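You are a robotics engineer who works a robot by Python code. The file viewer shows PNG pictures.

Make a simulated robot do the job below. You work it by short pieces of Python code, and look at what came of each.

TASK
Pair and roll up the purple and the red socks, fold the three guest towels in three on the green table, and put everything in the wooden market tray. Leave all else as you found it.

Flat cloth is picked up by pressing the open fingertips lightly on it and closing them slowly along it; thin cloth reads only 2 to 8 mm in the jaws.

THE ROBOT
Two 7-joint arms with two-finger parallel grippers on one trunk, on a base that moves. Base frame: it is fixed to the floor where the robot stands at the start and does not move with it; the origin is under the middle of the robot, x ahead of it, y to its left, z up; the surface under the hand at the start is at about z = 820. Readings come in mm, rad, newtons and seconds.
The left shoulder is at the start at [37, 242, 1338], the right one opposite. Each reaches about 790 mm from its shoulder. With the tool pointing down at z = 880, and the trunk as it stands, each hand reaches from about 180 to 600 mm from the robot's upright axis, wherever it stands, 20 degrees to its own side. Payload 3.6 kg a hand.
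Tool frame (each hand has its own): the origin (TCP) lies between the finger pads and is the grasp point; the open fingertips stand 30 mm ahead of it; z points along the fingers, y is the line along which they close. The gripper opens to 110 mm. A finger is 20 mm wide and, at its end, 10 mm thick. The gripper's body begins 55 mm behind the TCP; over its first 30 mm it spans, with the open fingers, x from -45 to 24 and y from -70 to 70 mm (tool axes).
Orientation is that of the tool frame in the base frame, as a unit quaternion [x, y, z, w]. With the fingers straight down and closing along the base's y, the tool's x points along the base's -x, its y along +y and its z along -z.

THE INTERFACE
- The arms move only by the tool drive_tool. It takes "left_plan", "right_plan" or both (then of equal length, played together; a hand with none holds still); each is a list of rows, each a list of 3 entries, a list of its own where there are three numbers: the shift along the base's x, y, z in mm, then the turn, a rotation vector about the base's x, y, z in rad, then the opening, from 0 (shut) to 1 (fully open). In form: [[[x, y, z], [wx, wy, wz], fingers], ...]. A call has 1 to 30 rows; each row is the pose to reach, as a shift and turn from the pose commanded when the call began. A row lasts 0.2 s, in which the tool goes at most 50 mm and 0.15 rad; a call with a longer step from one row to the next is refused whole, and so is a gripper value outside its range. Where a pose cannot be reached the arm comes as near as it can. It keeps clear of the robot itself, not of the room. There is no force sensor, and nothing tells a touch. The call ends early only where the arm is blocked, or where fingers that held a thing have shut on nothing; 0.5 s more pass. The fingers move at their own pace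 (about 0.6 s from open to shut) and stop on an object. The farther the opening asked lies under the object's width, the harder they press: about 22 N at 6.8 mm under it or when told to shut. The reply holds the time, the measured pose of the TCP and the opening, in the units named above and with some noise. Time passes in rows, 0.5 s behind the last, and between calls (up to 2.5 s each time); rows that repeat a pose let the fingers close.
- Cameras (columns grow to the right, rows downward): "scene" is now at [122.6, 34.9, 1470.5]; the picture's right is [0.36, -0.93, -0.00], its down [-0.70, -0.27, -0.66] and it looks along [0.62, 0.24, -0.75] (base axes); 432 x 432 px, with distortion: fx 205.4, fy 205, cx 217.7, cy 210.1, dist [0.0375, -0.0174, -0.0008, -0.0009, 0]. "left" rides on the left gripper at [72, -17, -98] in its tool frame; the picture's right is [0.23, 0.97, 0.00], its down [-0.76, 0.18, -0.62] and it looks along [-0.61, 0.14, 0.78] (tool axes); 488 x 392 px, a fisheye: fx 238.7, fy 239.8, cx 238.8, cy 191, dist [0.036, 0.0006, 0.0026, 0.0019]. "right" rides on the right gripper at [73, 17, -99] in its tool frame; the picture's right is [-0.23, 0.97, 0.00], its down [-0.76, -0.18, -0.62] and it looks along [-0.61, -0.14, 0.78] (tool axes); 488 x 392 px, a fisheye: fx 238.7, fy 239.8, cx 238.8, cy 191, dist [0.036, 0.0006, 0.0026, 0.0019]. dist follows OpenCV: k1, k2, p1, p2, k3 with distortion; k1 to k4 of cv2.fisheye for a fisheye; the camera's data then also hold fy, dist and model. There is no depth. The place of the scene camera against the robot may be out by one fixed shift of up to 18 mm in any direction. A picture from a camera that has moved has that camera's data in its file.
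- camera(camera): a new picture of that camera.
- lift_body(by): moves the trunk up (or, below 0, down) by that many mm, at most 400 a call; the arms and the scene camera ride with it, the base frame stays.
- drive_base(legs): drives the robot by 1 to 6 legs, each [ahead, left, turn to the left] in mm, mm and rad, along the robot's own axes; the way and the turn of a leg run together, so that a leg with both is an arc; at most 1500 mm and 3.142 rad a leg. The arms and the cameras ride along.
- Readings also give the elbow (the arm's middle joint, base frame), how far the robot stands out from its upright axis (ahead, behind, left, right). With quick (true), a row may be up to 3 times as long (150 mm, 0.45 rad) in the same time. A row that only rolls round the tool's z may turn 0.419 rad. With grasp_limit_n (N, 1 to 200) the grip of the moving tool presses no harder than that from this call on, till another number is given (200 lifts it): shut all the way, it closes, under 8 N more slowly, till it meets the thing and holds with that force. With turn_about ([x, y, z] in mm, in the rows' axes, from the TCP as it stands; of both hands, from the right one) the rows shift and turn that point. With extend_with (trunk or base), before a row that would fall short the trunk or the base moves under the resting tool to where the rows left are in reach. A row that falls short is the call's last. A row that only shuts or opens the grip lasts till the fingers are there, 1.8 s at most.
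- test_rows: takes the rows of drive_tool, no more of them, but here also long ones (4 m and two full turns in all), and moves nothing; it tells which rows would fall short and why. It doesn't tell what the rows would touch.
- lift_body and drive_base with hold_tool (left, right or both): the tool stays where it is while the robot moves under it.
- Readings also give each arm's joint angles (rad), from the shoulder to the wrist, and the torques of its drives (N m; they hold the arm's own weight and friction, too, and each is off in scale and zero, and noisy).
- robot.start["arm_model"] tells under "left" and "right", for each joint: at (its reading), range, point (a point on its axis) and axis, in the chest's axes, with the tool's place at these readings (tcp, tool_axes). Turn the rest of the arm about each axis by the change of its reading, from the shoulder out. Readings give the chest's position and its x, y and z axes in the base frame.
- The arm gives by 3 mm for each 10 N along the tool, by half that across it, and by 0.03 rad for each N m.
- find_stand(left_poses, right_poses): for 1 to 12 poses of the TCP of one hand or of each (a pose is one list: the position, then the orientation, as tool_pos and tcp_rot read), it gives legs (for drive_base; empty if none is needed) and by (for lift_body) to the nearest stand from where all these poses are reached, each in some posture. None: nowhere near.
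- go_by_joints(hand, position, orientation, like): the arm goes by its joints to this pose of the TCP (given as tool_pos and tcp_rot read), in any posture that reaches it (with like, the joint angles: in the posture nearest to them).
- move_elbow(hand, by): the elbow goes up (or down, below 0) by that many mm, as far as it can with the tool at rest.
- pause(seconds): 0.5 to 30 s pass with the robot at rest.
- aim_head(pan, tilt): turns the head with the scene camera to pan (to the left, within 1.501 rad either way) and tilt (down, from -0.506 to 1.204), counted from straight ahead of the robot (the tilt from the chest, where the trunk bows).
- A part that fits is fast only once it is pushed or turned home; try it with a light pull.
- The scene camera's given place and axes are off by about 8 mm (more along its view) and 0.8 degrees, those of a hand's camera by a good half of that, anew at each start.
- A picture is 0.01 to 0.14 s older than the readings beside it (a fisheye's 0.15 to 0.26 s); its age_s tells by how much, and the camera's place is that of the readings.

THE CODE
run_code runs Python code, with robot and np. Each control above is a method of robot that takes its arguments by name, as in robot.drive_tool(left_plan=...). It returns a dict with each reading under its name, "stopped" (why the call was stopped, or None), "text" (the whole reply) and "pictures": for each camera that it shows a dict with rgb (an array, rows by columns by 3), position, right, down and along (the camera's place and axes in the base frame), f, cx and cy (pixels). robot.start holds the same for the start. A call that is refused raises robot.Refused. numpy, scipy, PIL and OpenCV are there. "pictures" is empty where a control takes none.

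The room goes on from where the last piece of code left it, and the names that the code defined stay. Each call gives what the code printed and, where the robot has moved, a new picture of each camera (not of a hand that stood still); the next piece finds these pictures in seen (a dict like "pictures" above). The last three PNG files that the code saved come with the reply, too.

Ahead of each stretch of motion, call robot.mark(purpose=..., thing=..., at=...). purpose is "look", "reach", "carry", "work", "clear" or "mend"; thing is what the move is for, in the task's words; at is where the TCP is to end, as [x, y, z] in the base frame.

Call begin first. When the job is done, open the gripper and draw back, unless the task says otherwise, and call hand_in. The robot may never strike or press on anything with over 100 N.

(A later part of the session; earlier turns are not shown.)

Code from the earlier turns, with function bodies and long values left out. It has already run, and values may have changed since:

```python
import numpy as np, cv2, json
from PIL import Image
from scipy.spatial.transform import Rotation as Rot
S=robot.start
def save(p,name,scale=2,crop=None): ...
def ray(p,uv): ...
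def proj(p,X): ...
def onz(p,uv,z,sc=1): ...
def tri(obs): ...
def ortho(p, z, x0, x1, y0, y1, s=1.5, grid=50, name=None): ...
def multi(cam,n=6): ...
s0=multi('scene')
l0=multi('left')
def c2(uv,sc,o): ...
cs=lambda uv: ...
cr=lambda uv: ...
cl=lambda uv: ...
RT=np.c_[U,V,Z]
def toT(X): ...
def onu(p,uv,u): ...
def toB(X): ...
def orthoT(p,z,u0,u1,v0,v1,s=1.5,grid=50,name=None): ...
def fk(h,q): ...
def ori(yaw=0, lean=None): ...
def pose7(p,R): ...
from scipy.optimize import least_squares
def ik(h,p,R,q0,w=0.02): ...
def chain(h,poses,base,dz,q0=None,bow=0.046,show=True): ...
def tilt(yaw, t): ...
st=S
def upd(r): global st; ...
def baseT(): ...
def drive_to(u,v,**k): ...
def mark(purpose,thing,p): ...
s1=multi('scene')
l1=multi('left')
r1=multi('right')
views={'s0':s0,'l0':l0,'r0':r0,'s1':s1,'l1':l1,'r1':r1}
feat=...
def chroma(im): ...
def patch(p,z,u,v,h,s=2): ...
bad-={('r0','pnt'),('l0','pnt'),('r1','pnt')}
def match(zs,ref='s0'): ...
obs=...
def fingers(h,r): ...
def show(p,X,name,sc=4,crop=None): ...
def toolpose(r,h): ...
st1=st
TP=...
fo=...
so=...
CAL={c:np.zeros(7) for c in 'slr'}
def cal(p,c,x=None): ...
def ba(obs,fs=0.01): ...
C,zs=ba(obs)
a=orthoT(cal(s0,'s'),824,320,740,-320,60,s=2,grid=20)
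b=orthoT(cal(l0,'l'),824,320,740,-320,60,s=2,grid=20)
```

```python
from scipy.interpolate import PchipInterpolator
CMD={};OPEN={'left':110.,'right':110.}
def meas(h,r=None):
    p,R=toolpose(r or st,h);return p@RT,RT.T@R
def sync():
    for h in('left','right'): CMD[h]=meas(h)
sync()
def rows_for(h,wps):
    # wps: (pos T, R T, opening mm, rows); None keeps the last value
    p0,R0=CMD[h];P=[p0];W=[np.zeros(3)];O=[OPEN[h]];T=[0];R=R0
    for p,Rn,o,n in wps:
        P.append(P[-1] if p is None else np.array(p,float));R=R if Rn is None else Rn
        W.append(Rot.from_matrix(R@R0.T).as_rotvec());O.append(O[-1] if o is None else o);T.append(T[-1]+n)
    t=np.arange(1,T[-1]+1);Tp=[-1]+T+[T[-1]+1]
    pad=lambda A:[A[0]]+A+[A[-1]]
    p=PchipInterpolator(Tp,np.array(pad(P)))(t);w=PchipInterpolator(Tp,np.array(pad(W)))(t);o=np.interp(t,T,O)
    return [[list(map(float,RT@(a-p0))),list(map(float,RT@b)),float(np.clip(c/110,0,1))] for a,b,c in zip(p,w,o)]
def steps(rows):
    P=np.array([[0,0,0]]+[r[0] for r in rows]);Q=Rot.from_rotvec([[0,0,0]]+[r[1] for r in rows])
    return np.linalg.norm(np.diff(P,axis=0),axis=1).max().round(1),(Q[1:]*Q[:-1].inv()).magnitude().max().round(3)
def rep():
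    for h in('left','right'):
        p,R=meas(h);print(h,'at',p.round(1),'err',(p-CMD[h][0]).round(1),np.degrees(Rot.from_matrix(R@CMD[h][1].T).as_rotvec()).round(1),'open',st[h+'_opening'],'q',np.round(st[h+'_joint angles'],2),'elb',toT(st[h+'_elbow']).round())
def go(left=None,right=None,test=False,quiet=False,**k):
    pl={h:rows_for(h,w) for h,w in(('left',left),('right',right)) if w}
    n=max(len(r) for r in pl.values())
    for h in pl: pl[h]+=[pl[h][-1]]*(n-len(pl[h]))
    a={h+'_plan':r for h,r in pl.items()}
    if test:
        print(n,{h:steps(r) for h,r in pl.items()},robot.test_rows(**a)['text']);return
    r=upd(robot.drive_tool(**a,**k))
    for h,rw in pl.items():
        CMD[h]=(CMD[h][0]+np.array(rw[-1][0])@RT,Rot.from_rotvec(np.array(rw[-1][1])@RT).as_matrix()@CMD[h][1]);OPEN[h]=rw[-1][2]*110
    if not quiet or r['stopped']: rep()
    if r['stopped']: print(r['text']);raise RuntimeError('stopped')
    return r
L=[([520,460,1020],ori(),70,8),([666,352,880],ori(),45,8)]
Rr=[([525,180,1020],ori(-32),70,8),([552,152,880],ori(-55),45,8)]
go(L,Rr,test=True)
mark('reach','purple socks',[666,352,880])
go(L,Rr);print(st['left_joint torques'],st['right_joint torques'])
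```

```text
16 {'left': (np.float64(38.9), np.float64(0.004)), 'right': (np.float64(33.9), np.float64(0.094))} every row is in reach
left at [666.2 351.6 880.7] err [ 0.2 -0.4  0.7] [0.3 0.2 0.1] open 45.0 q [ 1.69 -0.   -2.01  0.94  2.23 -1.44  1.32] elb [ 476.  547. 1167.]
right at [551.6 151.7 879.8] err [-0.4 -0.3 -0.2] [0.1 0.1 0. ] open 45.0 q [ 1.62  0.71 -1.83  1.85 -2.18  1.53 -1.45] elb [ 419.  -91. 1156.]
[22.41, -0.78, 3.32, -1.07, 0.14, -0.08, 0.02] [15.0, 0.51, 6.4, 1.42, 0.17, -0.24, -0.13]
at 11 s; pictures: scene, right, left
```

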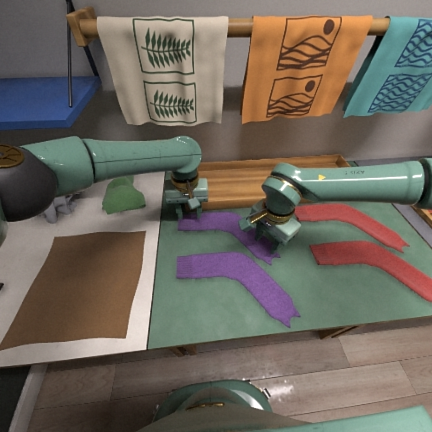

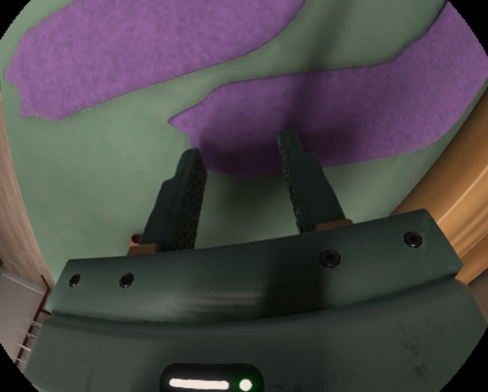

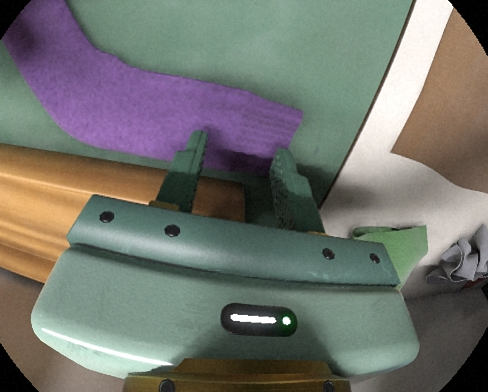

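```python
l2=multi('left',3);r2=multi('right',3)
def pair(p,q,z,box,s=3,name='s.png'):
    a=orthoT(p,z,*box,s=s,grid=20);b=orthoT(q,z,*box,s=s,grid=20);Image.fromarray(np.hstack([a,b])).save(name)
pair(cal(l2,'l'),cal(s1,'s'),824,(480,740,220,480),name='l.png')
pair(cal(r2,'r'),cal(s1,'s'),824,(340,700,80,330),name='r.png')
```

```text
at 11 s; pictures: l.png, r.png
```

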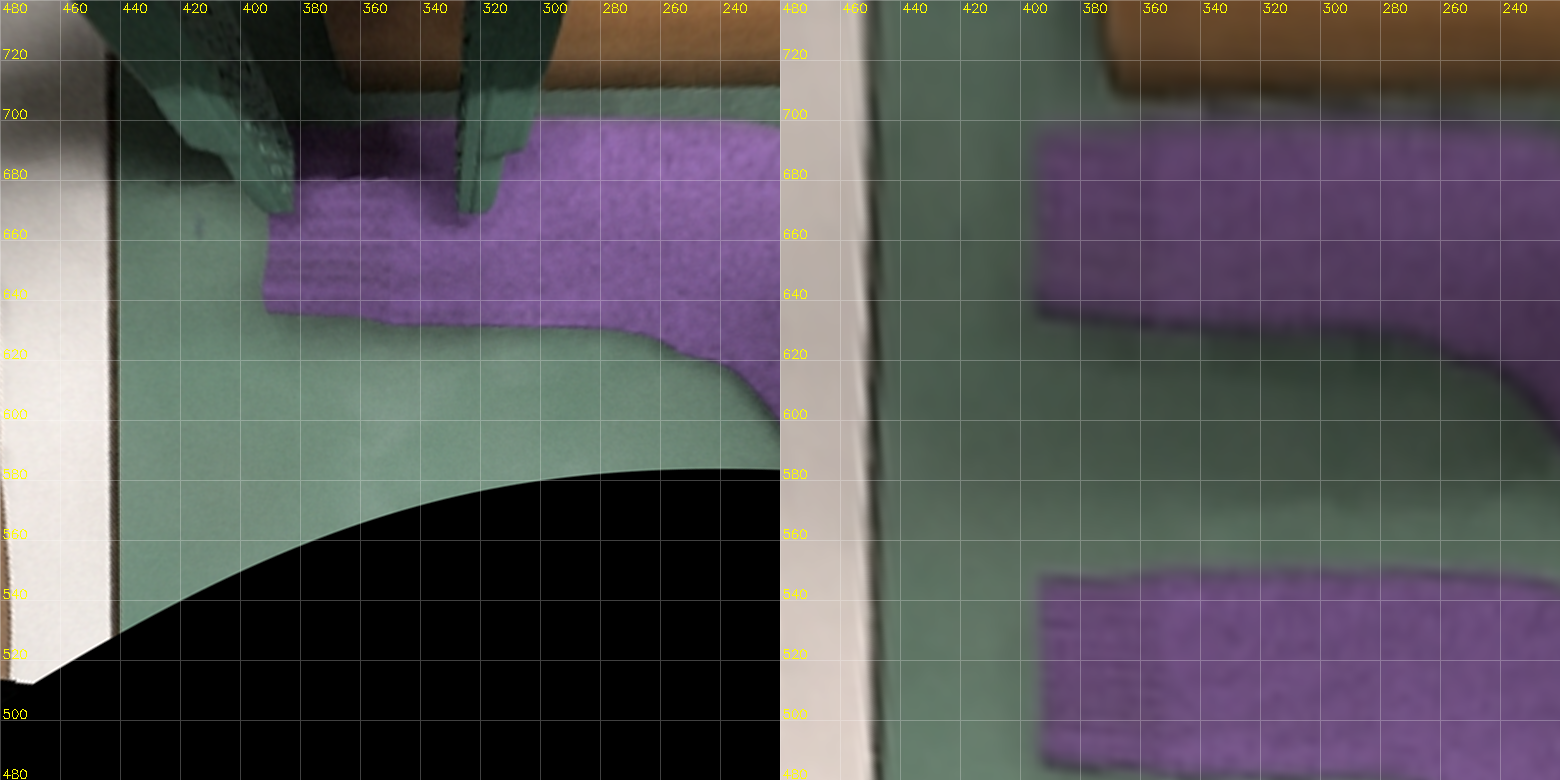

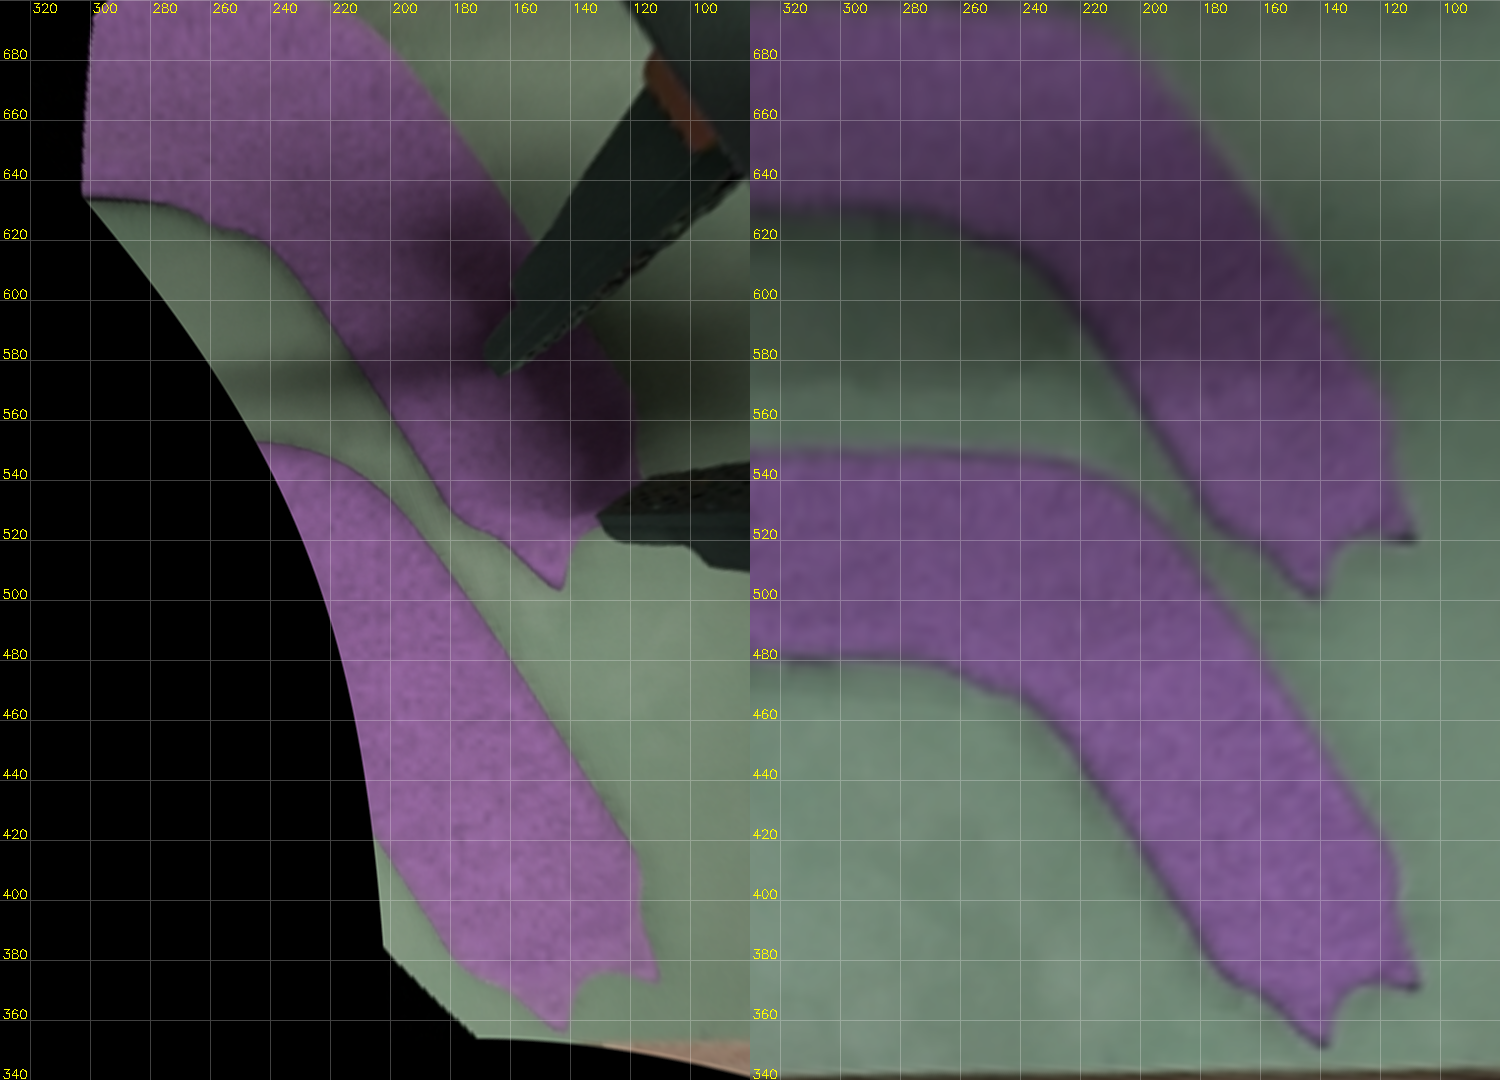

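```python
t0={h:np.array(st[h+'_joint torques']) for h in('left','right')}
go([([666,350,850],None,None,4)],[([553,153,850],None,None,4)])
for h in t0: print(h,(np.array(st[h+'_joint torques'])-t0[h]).round(2))
```

```text
left at [665.8 350.1 853.1] err [-0.2  0.1  3.1] [0.2 0.1 0.1] open 44.9 q [ 1.62 -0.03 -2.01  0.87  2.19 -1.4   1.28] elb [ 473.  538. 1146.]
right at [552.4 152.8 856.2] err [-0.6 -0.2  6.2] [ 0.1 -0.2 -0.1] open 44.7 q [ 1.57  0.69 -1.84  1.81 -2.2   1.48 -1.44] elb [ 421.  -86. 1143.]
left [-3.48 -0.09 -0.68  0.47 -0.1   0.09 -0.02]
right [-6.18  0.03 -3.89 -0.79 -0.13 -0.16 -0.04]
at 12 s; pictures: scene, right, left
```

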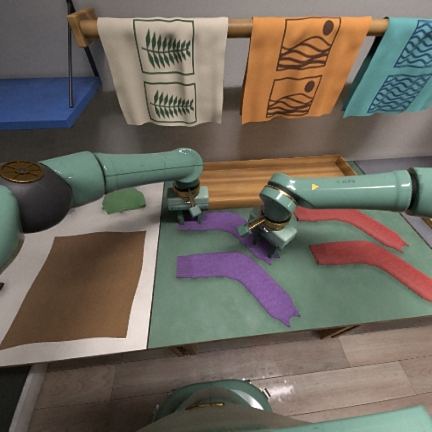

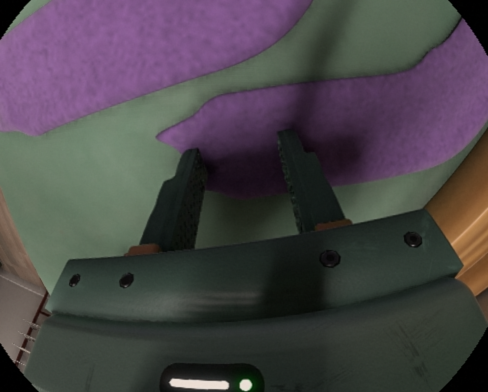

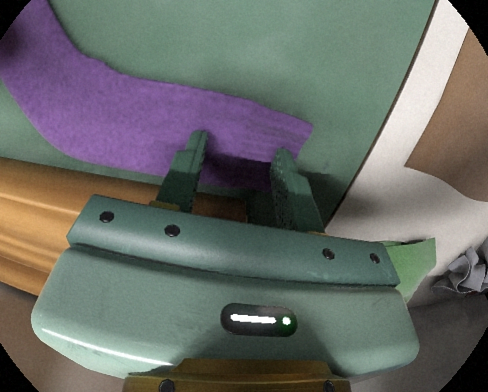

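```python
go([([666,350,851],None,40,1),(None,None,0,7),(None,None,0,1)],[([553,153,854],None,40,1),(None,None,0,7),(None,None,0,1)])
def look(box=None,sc=5):
    global sn
    sn=multi('scene',4);save(sn,'s.png',sc,box)
look((150,150,330,340))
```

```text
left at [665.6 349.6 852.9] err [-0.4 -0.4  1.9] [ 0.   0.3 -0.2] open 4.0 q [ 1.62 -0.03 -2.    0.88  2.19 -1.4   1.28] elb [ 473.  539. 1147.]
right at [552.5 153.3 856.5] err [-0.5  0.3  2.5] [ 0.4 -0.3 -0.2] open 5.5 q [ 1.57  0.69 -1.84  1.82 -2.2   1.48 -1.44] elb [ 420.  -87. 1142.]
at 20 s; pictures: scene, right, left, s.png
```

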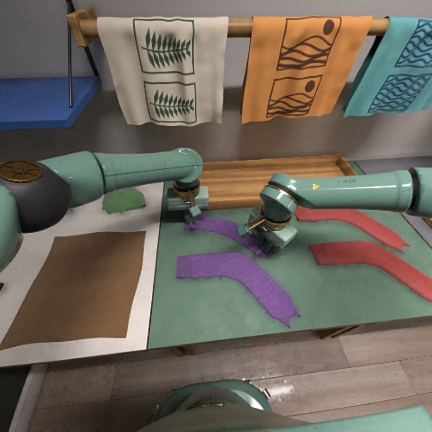

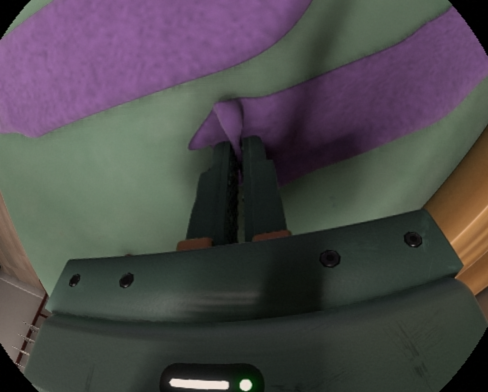

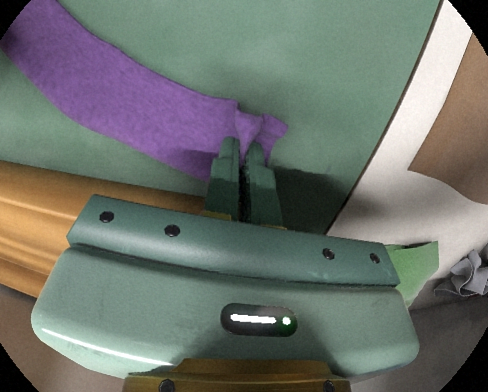

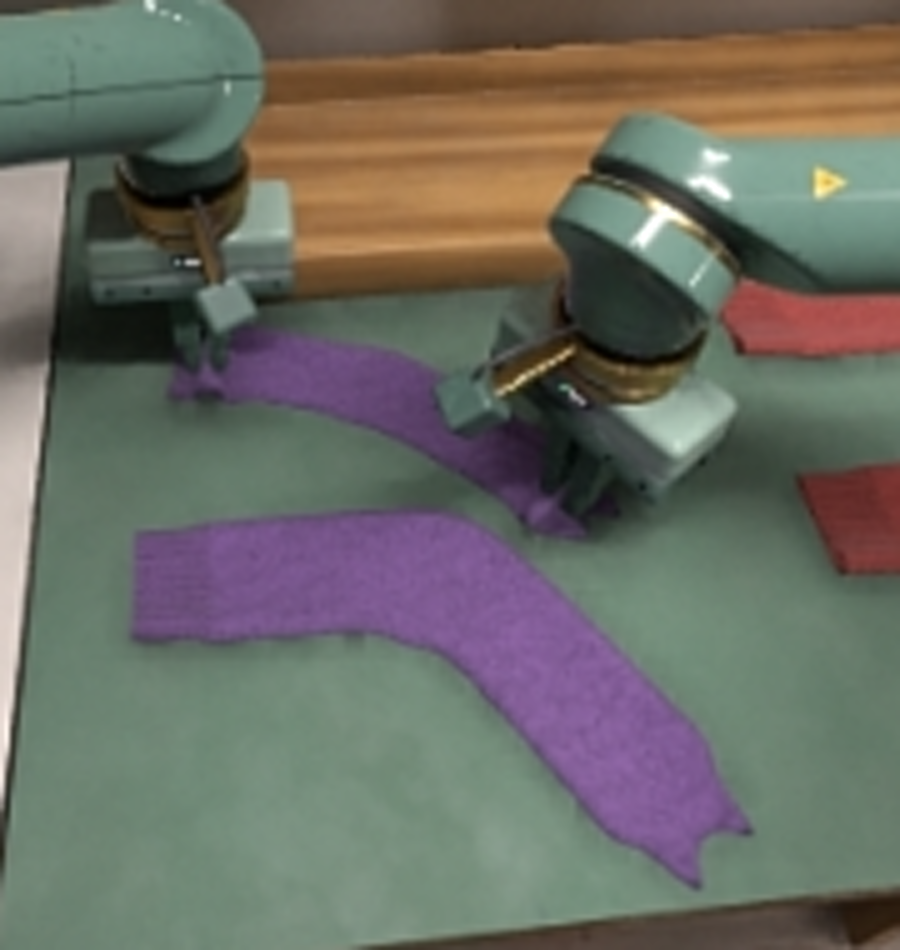

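```python
mark('carry','purple socks',[516.5,330,870])
go([([655,340,900],None,0,3),([570,331,905],None,0,4),([516.5,330,872],None,0,4)],
   [([550,159,903],None,0,3),([474,164,908],None,0,4),([420,164.5,875],None,0,4)])
look((150,150,330,340))
```

```text
left at [516.4 329.6 873.1] err [-0.1 -0.4  1.1] [ 0.3  0.3 -0.2] open 4.0 q [ 1.86  0.07 -2.14  1.67  2.01 -1.18  1.84] elb [ 476.  571. 1216.]
right at [418.7 164.6 875.2] err [-1.3  0.1  0.2] [ 0.2 -0.1 -0.2] open 3.3 q [ 1.57  0.8  -1.9   2.34 -2.42  1.59 -1.05] elb [ 400. -114. 1143.]
at 23 s; pictures: scene, right, left, s.png
```

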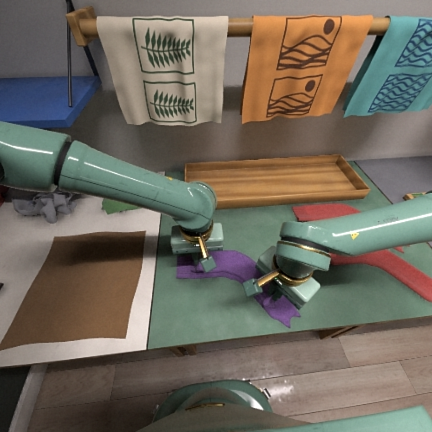

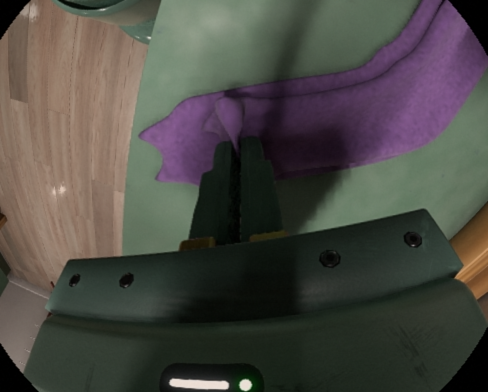

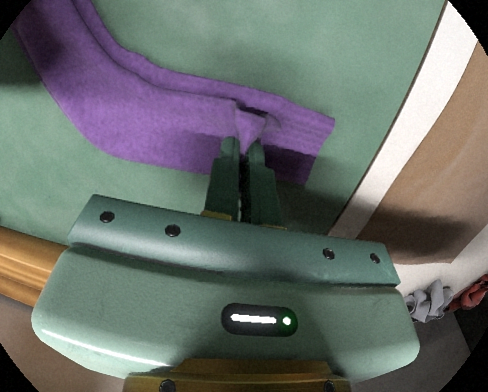

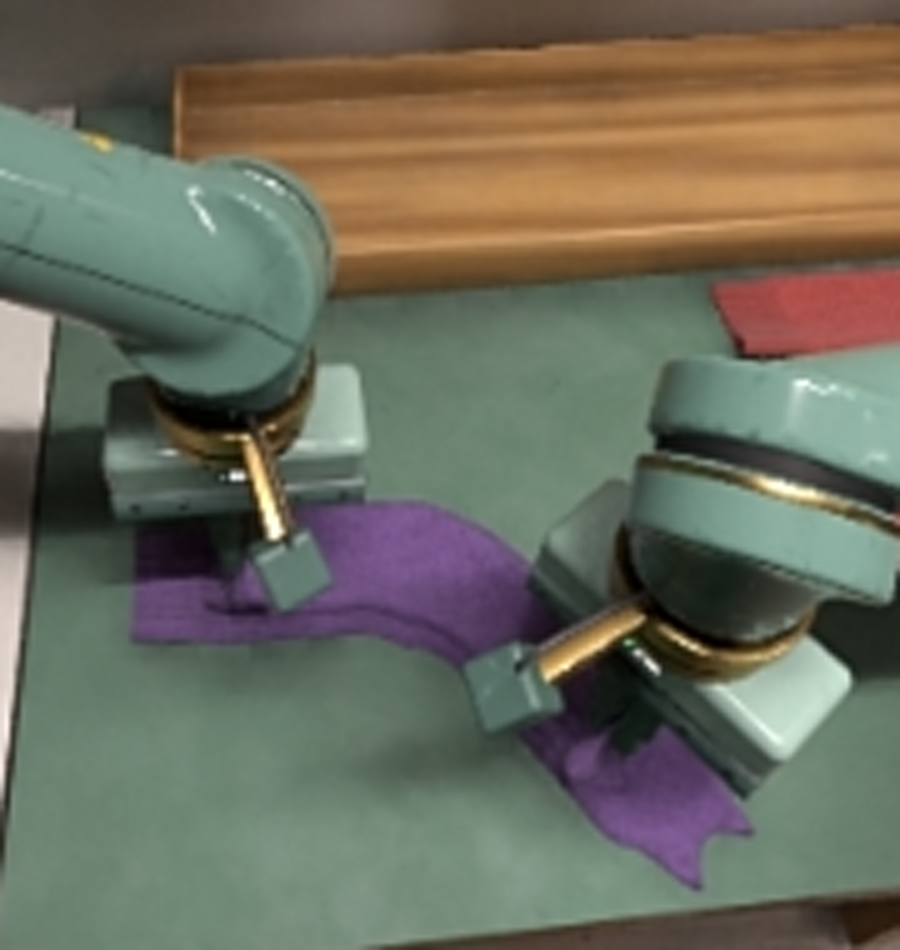

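```python
dF=np.array([np.sin(np.radians(55)),np.cos(np.radians(55)),0])
pl=np.array([513,331,855.5]);pr=np.array([416,164,858.5])
go([(pl,None,0,3),(pl+[0,21,0],None,45,5),(pl+[0,22,35],None,45,2)],
   [(pr,None,0,3),(pr-21*dF,None,45,5),(pr-22*dF+[0,0,35],None,45,2)])
look((150,190,330,340))
save(multi('left',3),'l.png',4,(0,0,400,230));save(multi('right',3),'r.png',4,(88,0,488,230))
```

```text
left at [513.  352.9 891.6] err [ 0.  -0.1  1.1] [ 0.3  0.2 -0. ] open 45.4 q [ 1.92  0.15 -2.14  1.77  2.01 -1.19  1.85] elb [ 474.  596. 1233.]
right at [396.9 151.2 893.4] err [-1.1 -0.2 -0.1] [ 0.3 -0.  -0.2] open 44.9 q [ 1.61  0.87 -1.9   2.45 -2.43  1.63 -1.03] elb [ 386. -130. 1153.]
at 26 s; pictures: scene, right, left, s.png, l.png, r.png
```

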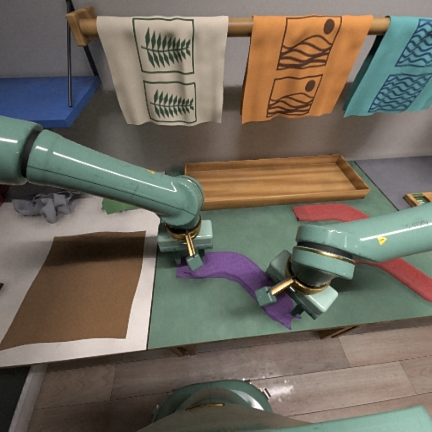

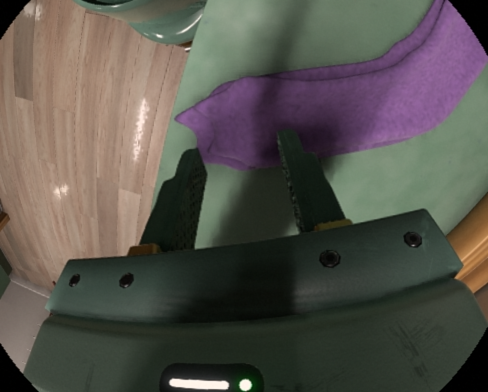

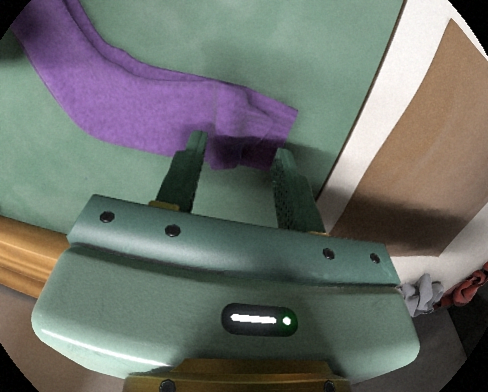

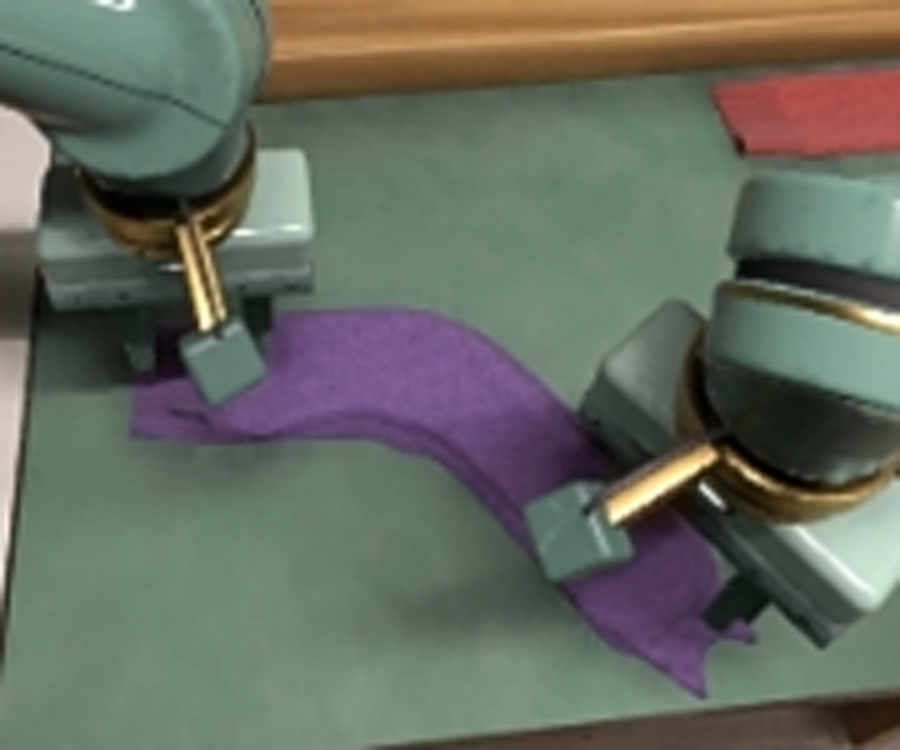

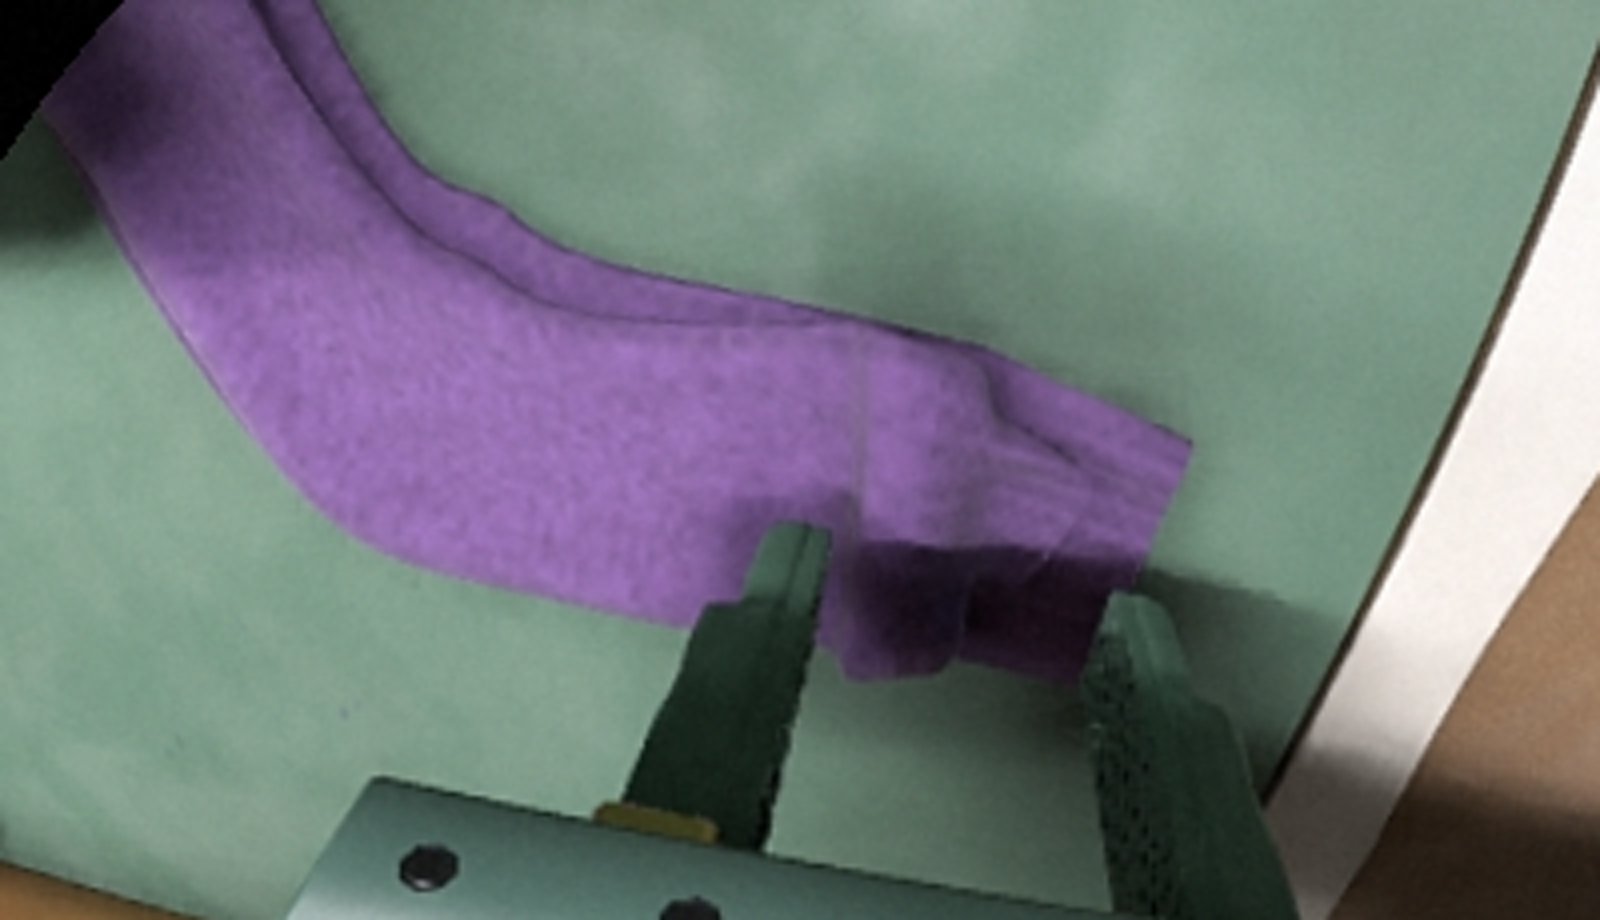

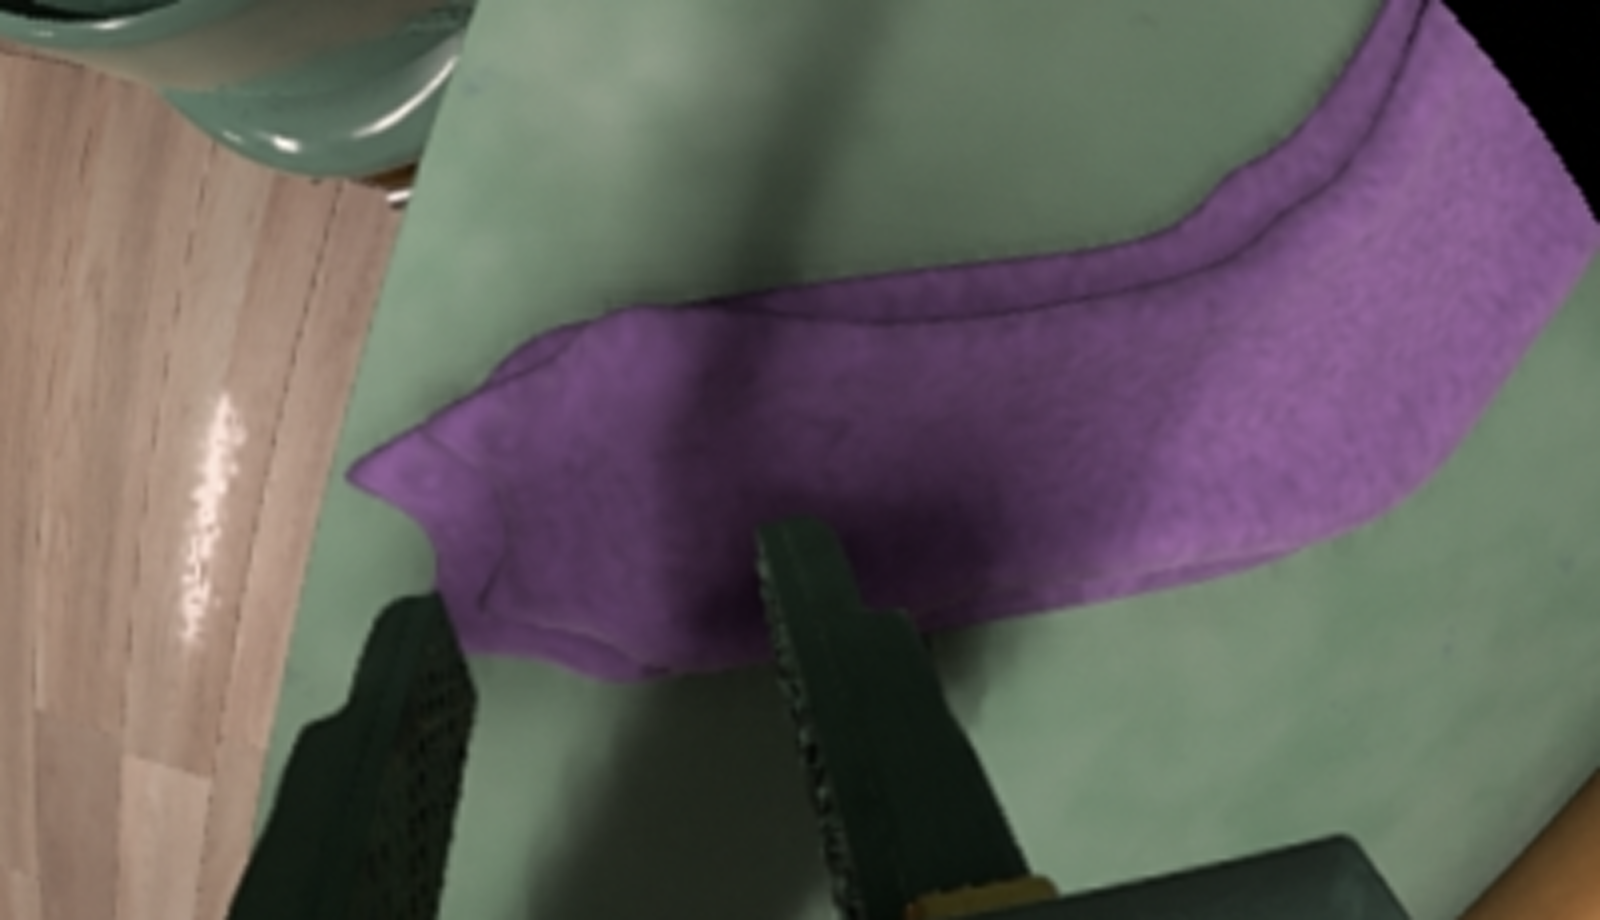

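```python
ZT={'left':819.5,'right':823.0}
def dvec(yaw): return np.array([-np.sin(np.radians(yaw)),np.cos(np.radians(yaw)),0])
def tcp(X,R,y=0,x=0): return np.array(X,float)-R@np.array([x,y,30.])
toe=np.array([363.5,124.5,0])
def PF(s,z): return toe+s*dF+[0,0,ZT['right']+z]
a=orthoT(cal(multi('right',3),'r'),827,330,560,80,290,s=4,grid=20,name='r.png')
R1=tilt(-55,-3.5)
mark('work','purple socks',tcp(PF(62,5),R1,21))
go([([490,420,950],None,45,3),([450,540,1000],None,45,4)],
   [(tcp(PF(62,20),R1,21),R1,42,2),(tcp(PF(62,5),R1,21),R1,42,3)])
save(multi('right',3),'l.png',4,(88,0,488,230))
```

```text
left at [ 449.6  539.2 1000.5] err [-0.4 -0.8  0.5] [ 0.1 -0.  -0.2] open 45.4 q [ 2.29  0.86 -2.2   2.35  2.12 -1.42  1.75] elb [ 360.  796. 1291.]
right at [394.9 146.7 857.6] err [-0.7 -0.3  0.9] [-0.1  0.2 -0.2] open 41.9 q [ 1.51  0.9  -1.96  2.43 -2.59  1.54 -0.99] elb [ 375. -136. 1132.]
at 27 s; pictures: scene, right, left, r.png, l.png
```

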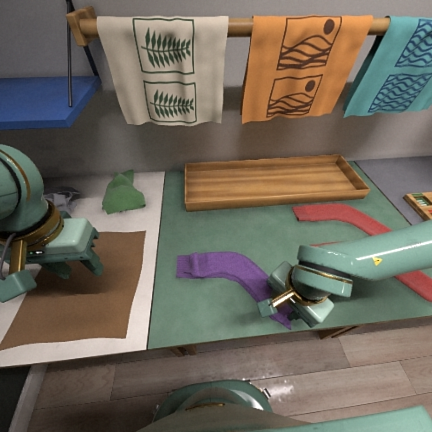

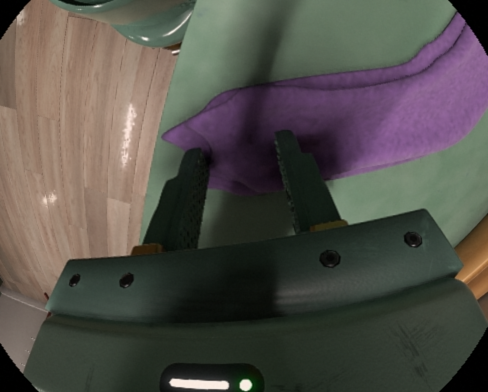

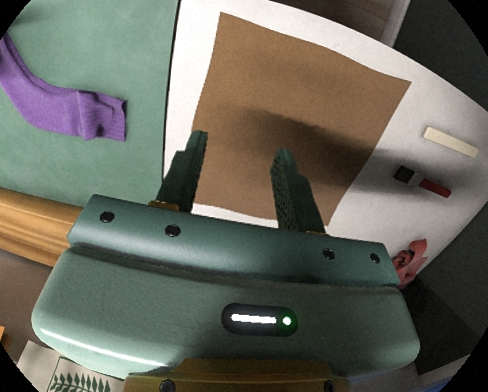

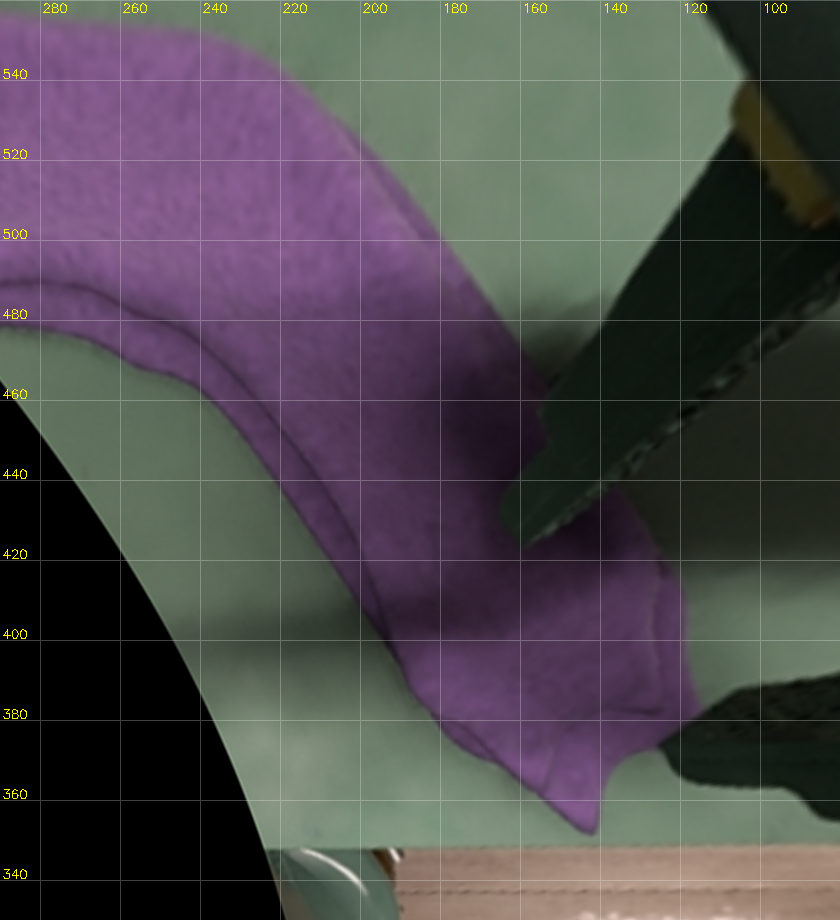

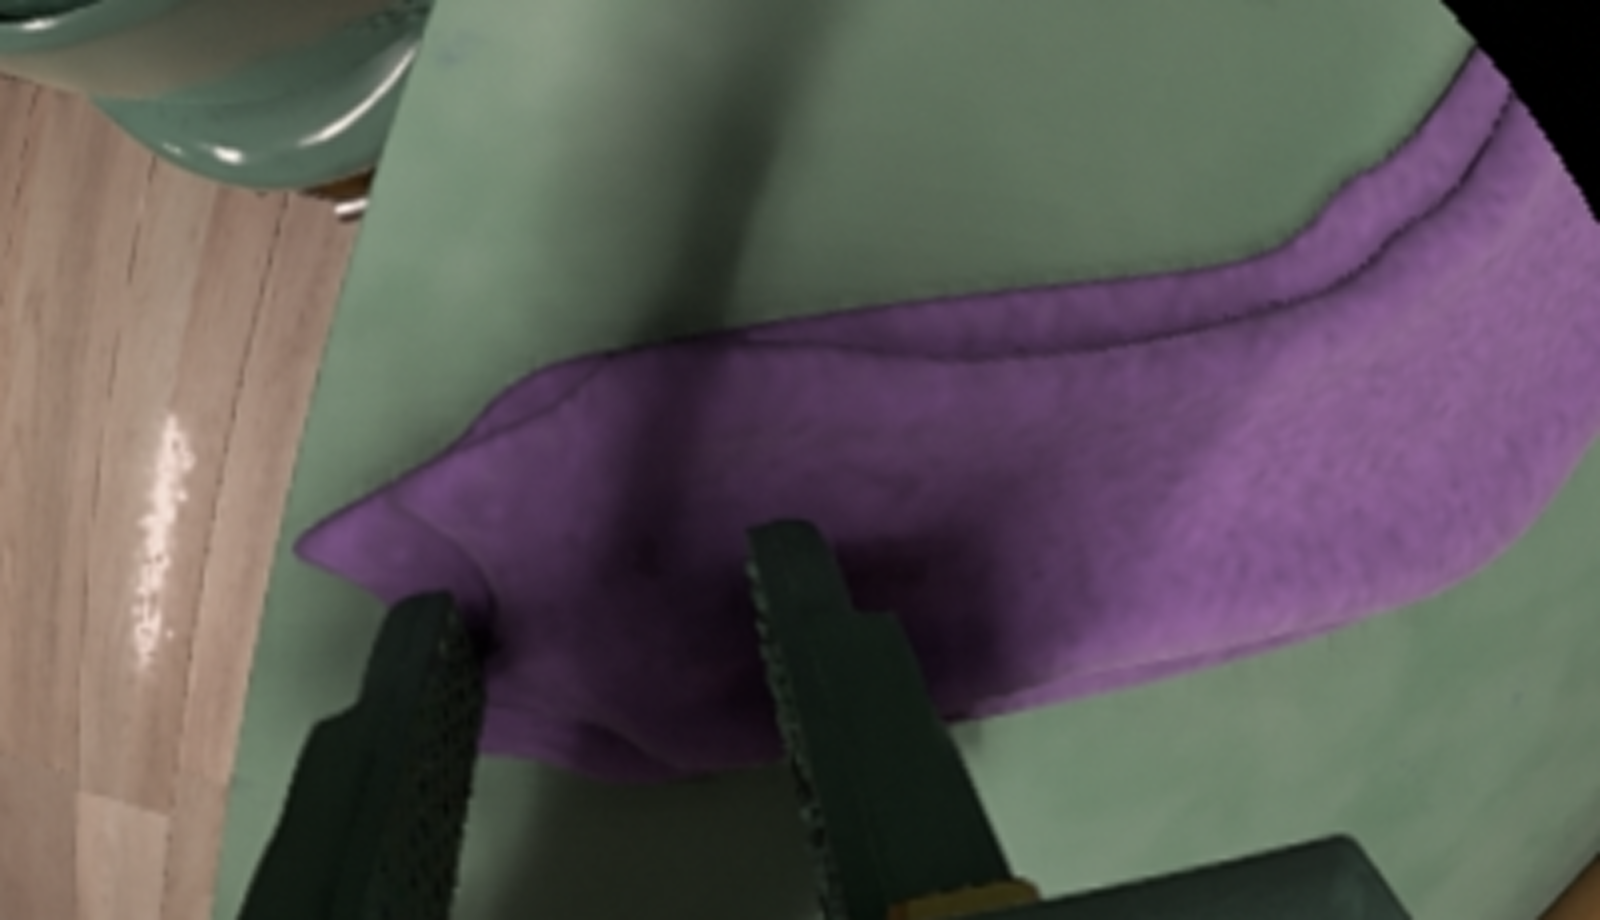

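```python
Ra,Rb=tilt(-55,-4.5),tilt(-55,-8)
go(right=[(tcp(PF(62,3.5),R1,20),R1,40,1),(tcp(PF(62,3.5),Ra,13),Ra,26,3),(tcp(PF(62,4),Rb,6),Rb,10,3),(tcp(PF(62,5),Rb,5),Rb,0,1)])
def hv(h,name='r.png',box=None,sc=4):
    p=multi(h,3);im=p['rgb']
    box=box or (60,0,440,240)
    im=im[box[1]:box[3],box[0]:box[2]].astype(float)/255
    g=0.65 if h=='right' else 0.85
    save((255*im**g).astype(np.uint8),name,sc);return cal(p,h[0])
_=hv('right')
```

```text
left at [ 449.9  539.5 1000.9] err [-0.1 -0.5  0.9] [ 0.3 -0.  -0.2] open 45.4 q [ 2.29  0.86 -2.2   2.35  2.13 -1.43  1.75] elb [ 359.  795. 1292.]
right at [406.3 154.8 857.9] err [-0.5 -0.   0.9] [ 0.1 -0.2 -0.2] open 4.3 q [ 1.49  0.9  -1.95  2.43 -2.66  1.5  -0.96] elb [ 373. -138. 1128.]
at 29 s; pictures: scene, right, r.png
```

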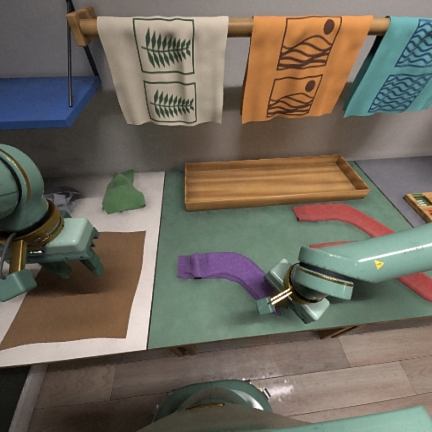

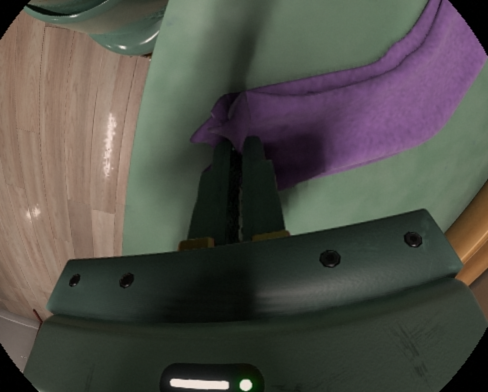

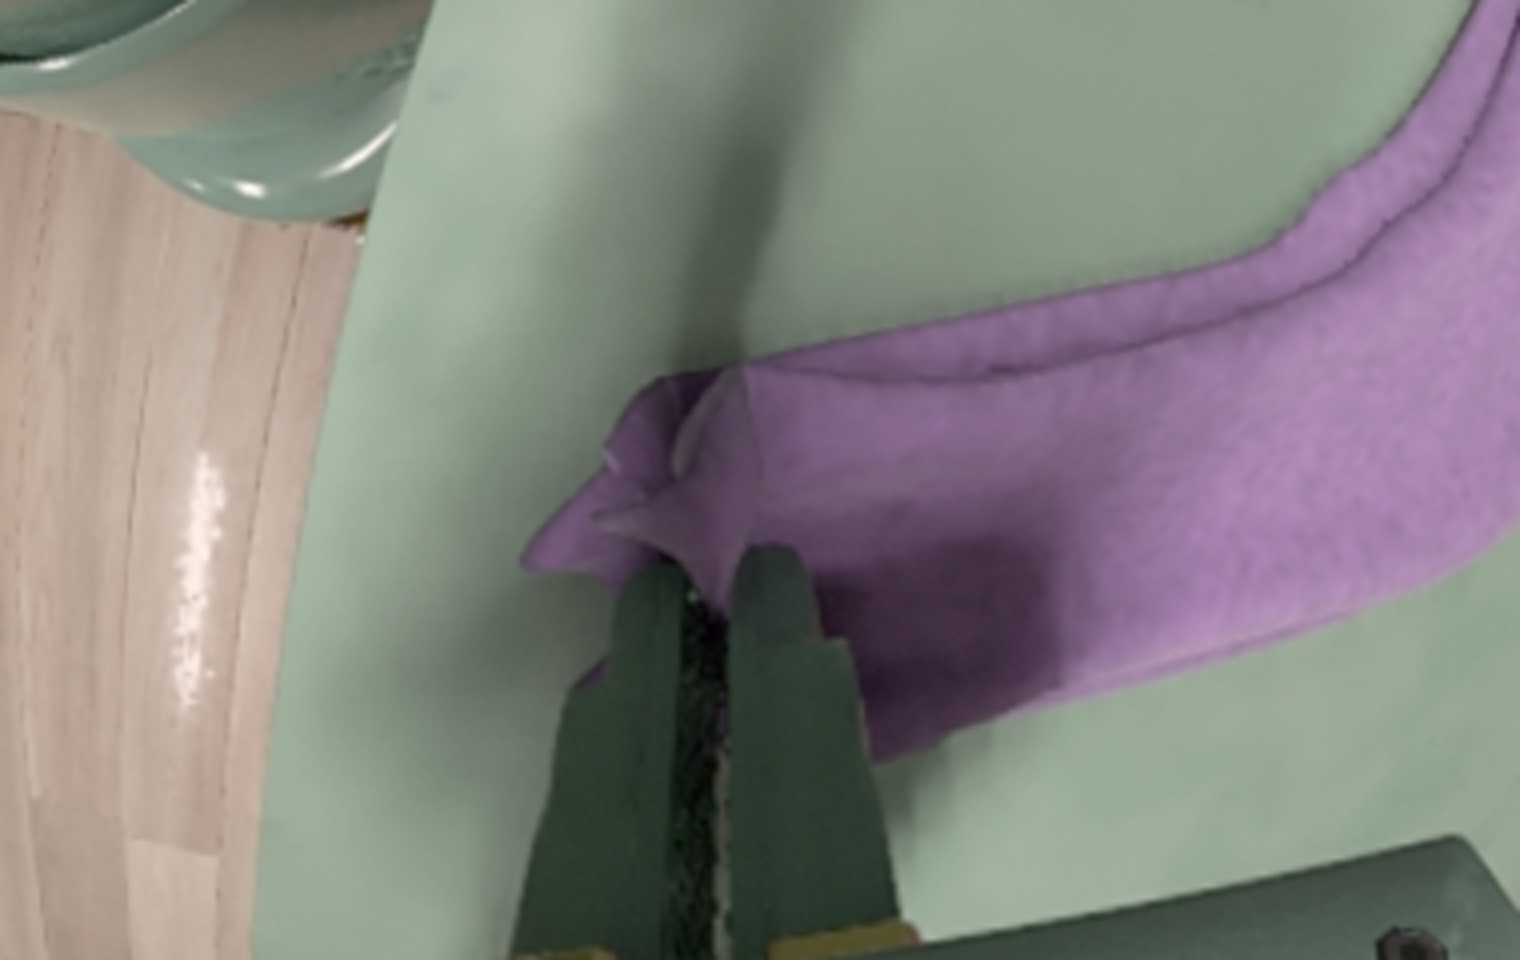

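```python
Ra,Rb=tilt(-55,10),tilt(-55,32)
W=[(tcp(PF(68,26),Ra),Ra,0,4),(tcp(PF(92,33),Rb),Rb,0,4)]
go(right=W+[(tcp(PF(110,20),tilt(-55,45)),tilt(-55,45),0,3)],test=True)
go(right=W);_=hv('right');look((150,190,330,340))
```

```text
11 {'right': (np.float64(12.5), np.float64(0.103))} every row is in reach
left at [ 449.9  539.5 1001. ] err [-0.1 -0.5  1. ] [ 0.3 -0.  -0.2] open 45.4 q [ 2.29  0.86 -2.2   2.35  2.13 -1.43  1.75] elb [ 359.  795. 1292.]
right at [450.7 186.5 881.9] err [-1.2  0.1  0.5] [ 0.2 -0.1 -0.2] open 4.0 q [ 1.65  0.42 -1.96  1.78 -1.96  1.94 -1.48] elb [ 460.  -13. 1157.]
at 31 s; pictures: scene, right, r.png, s.png
```

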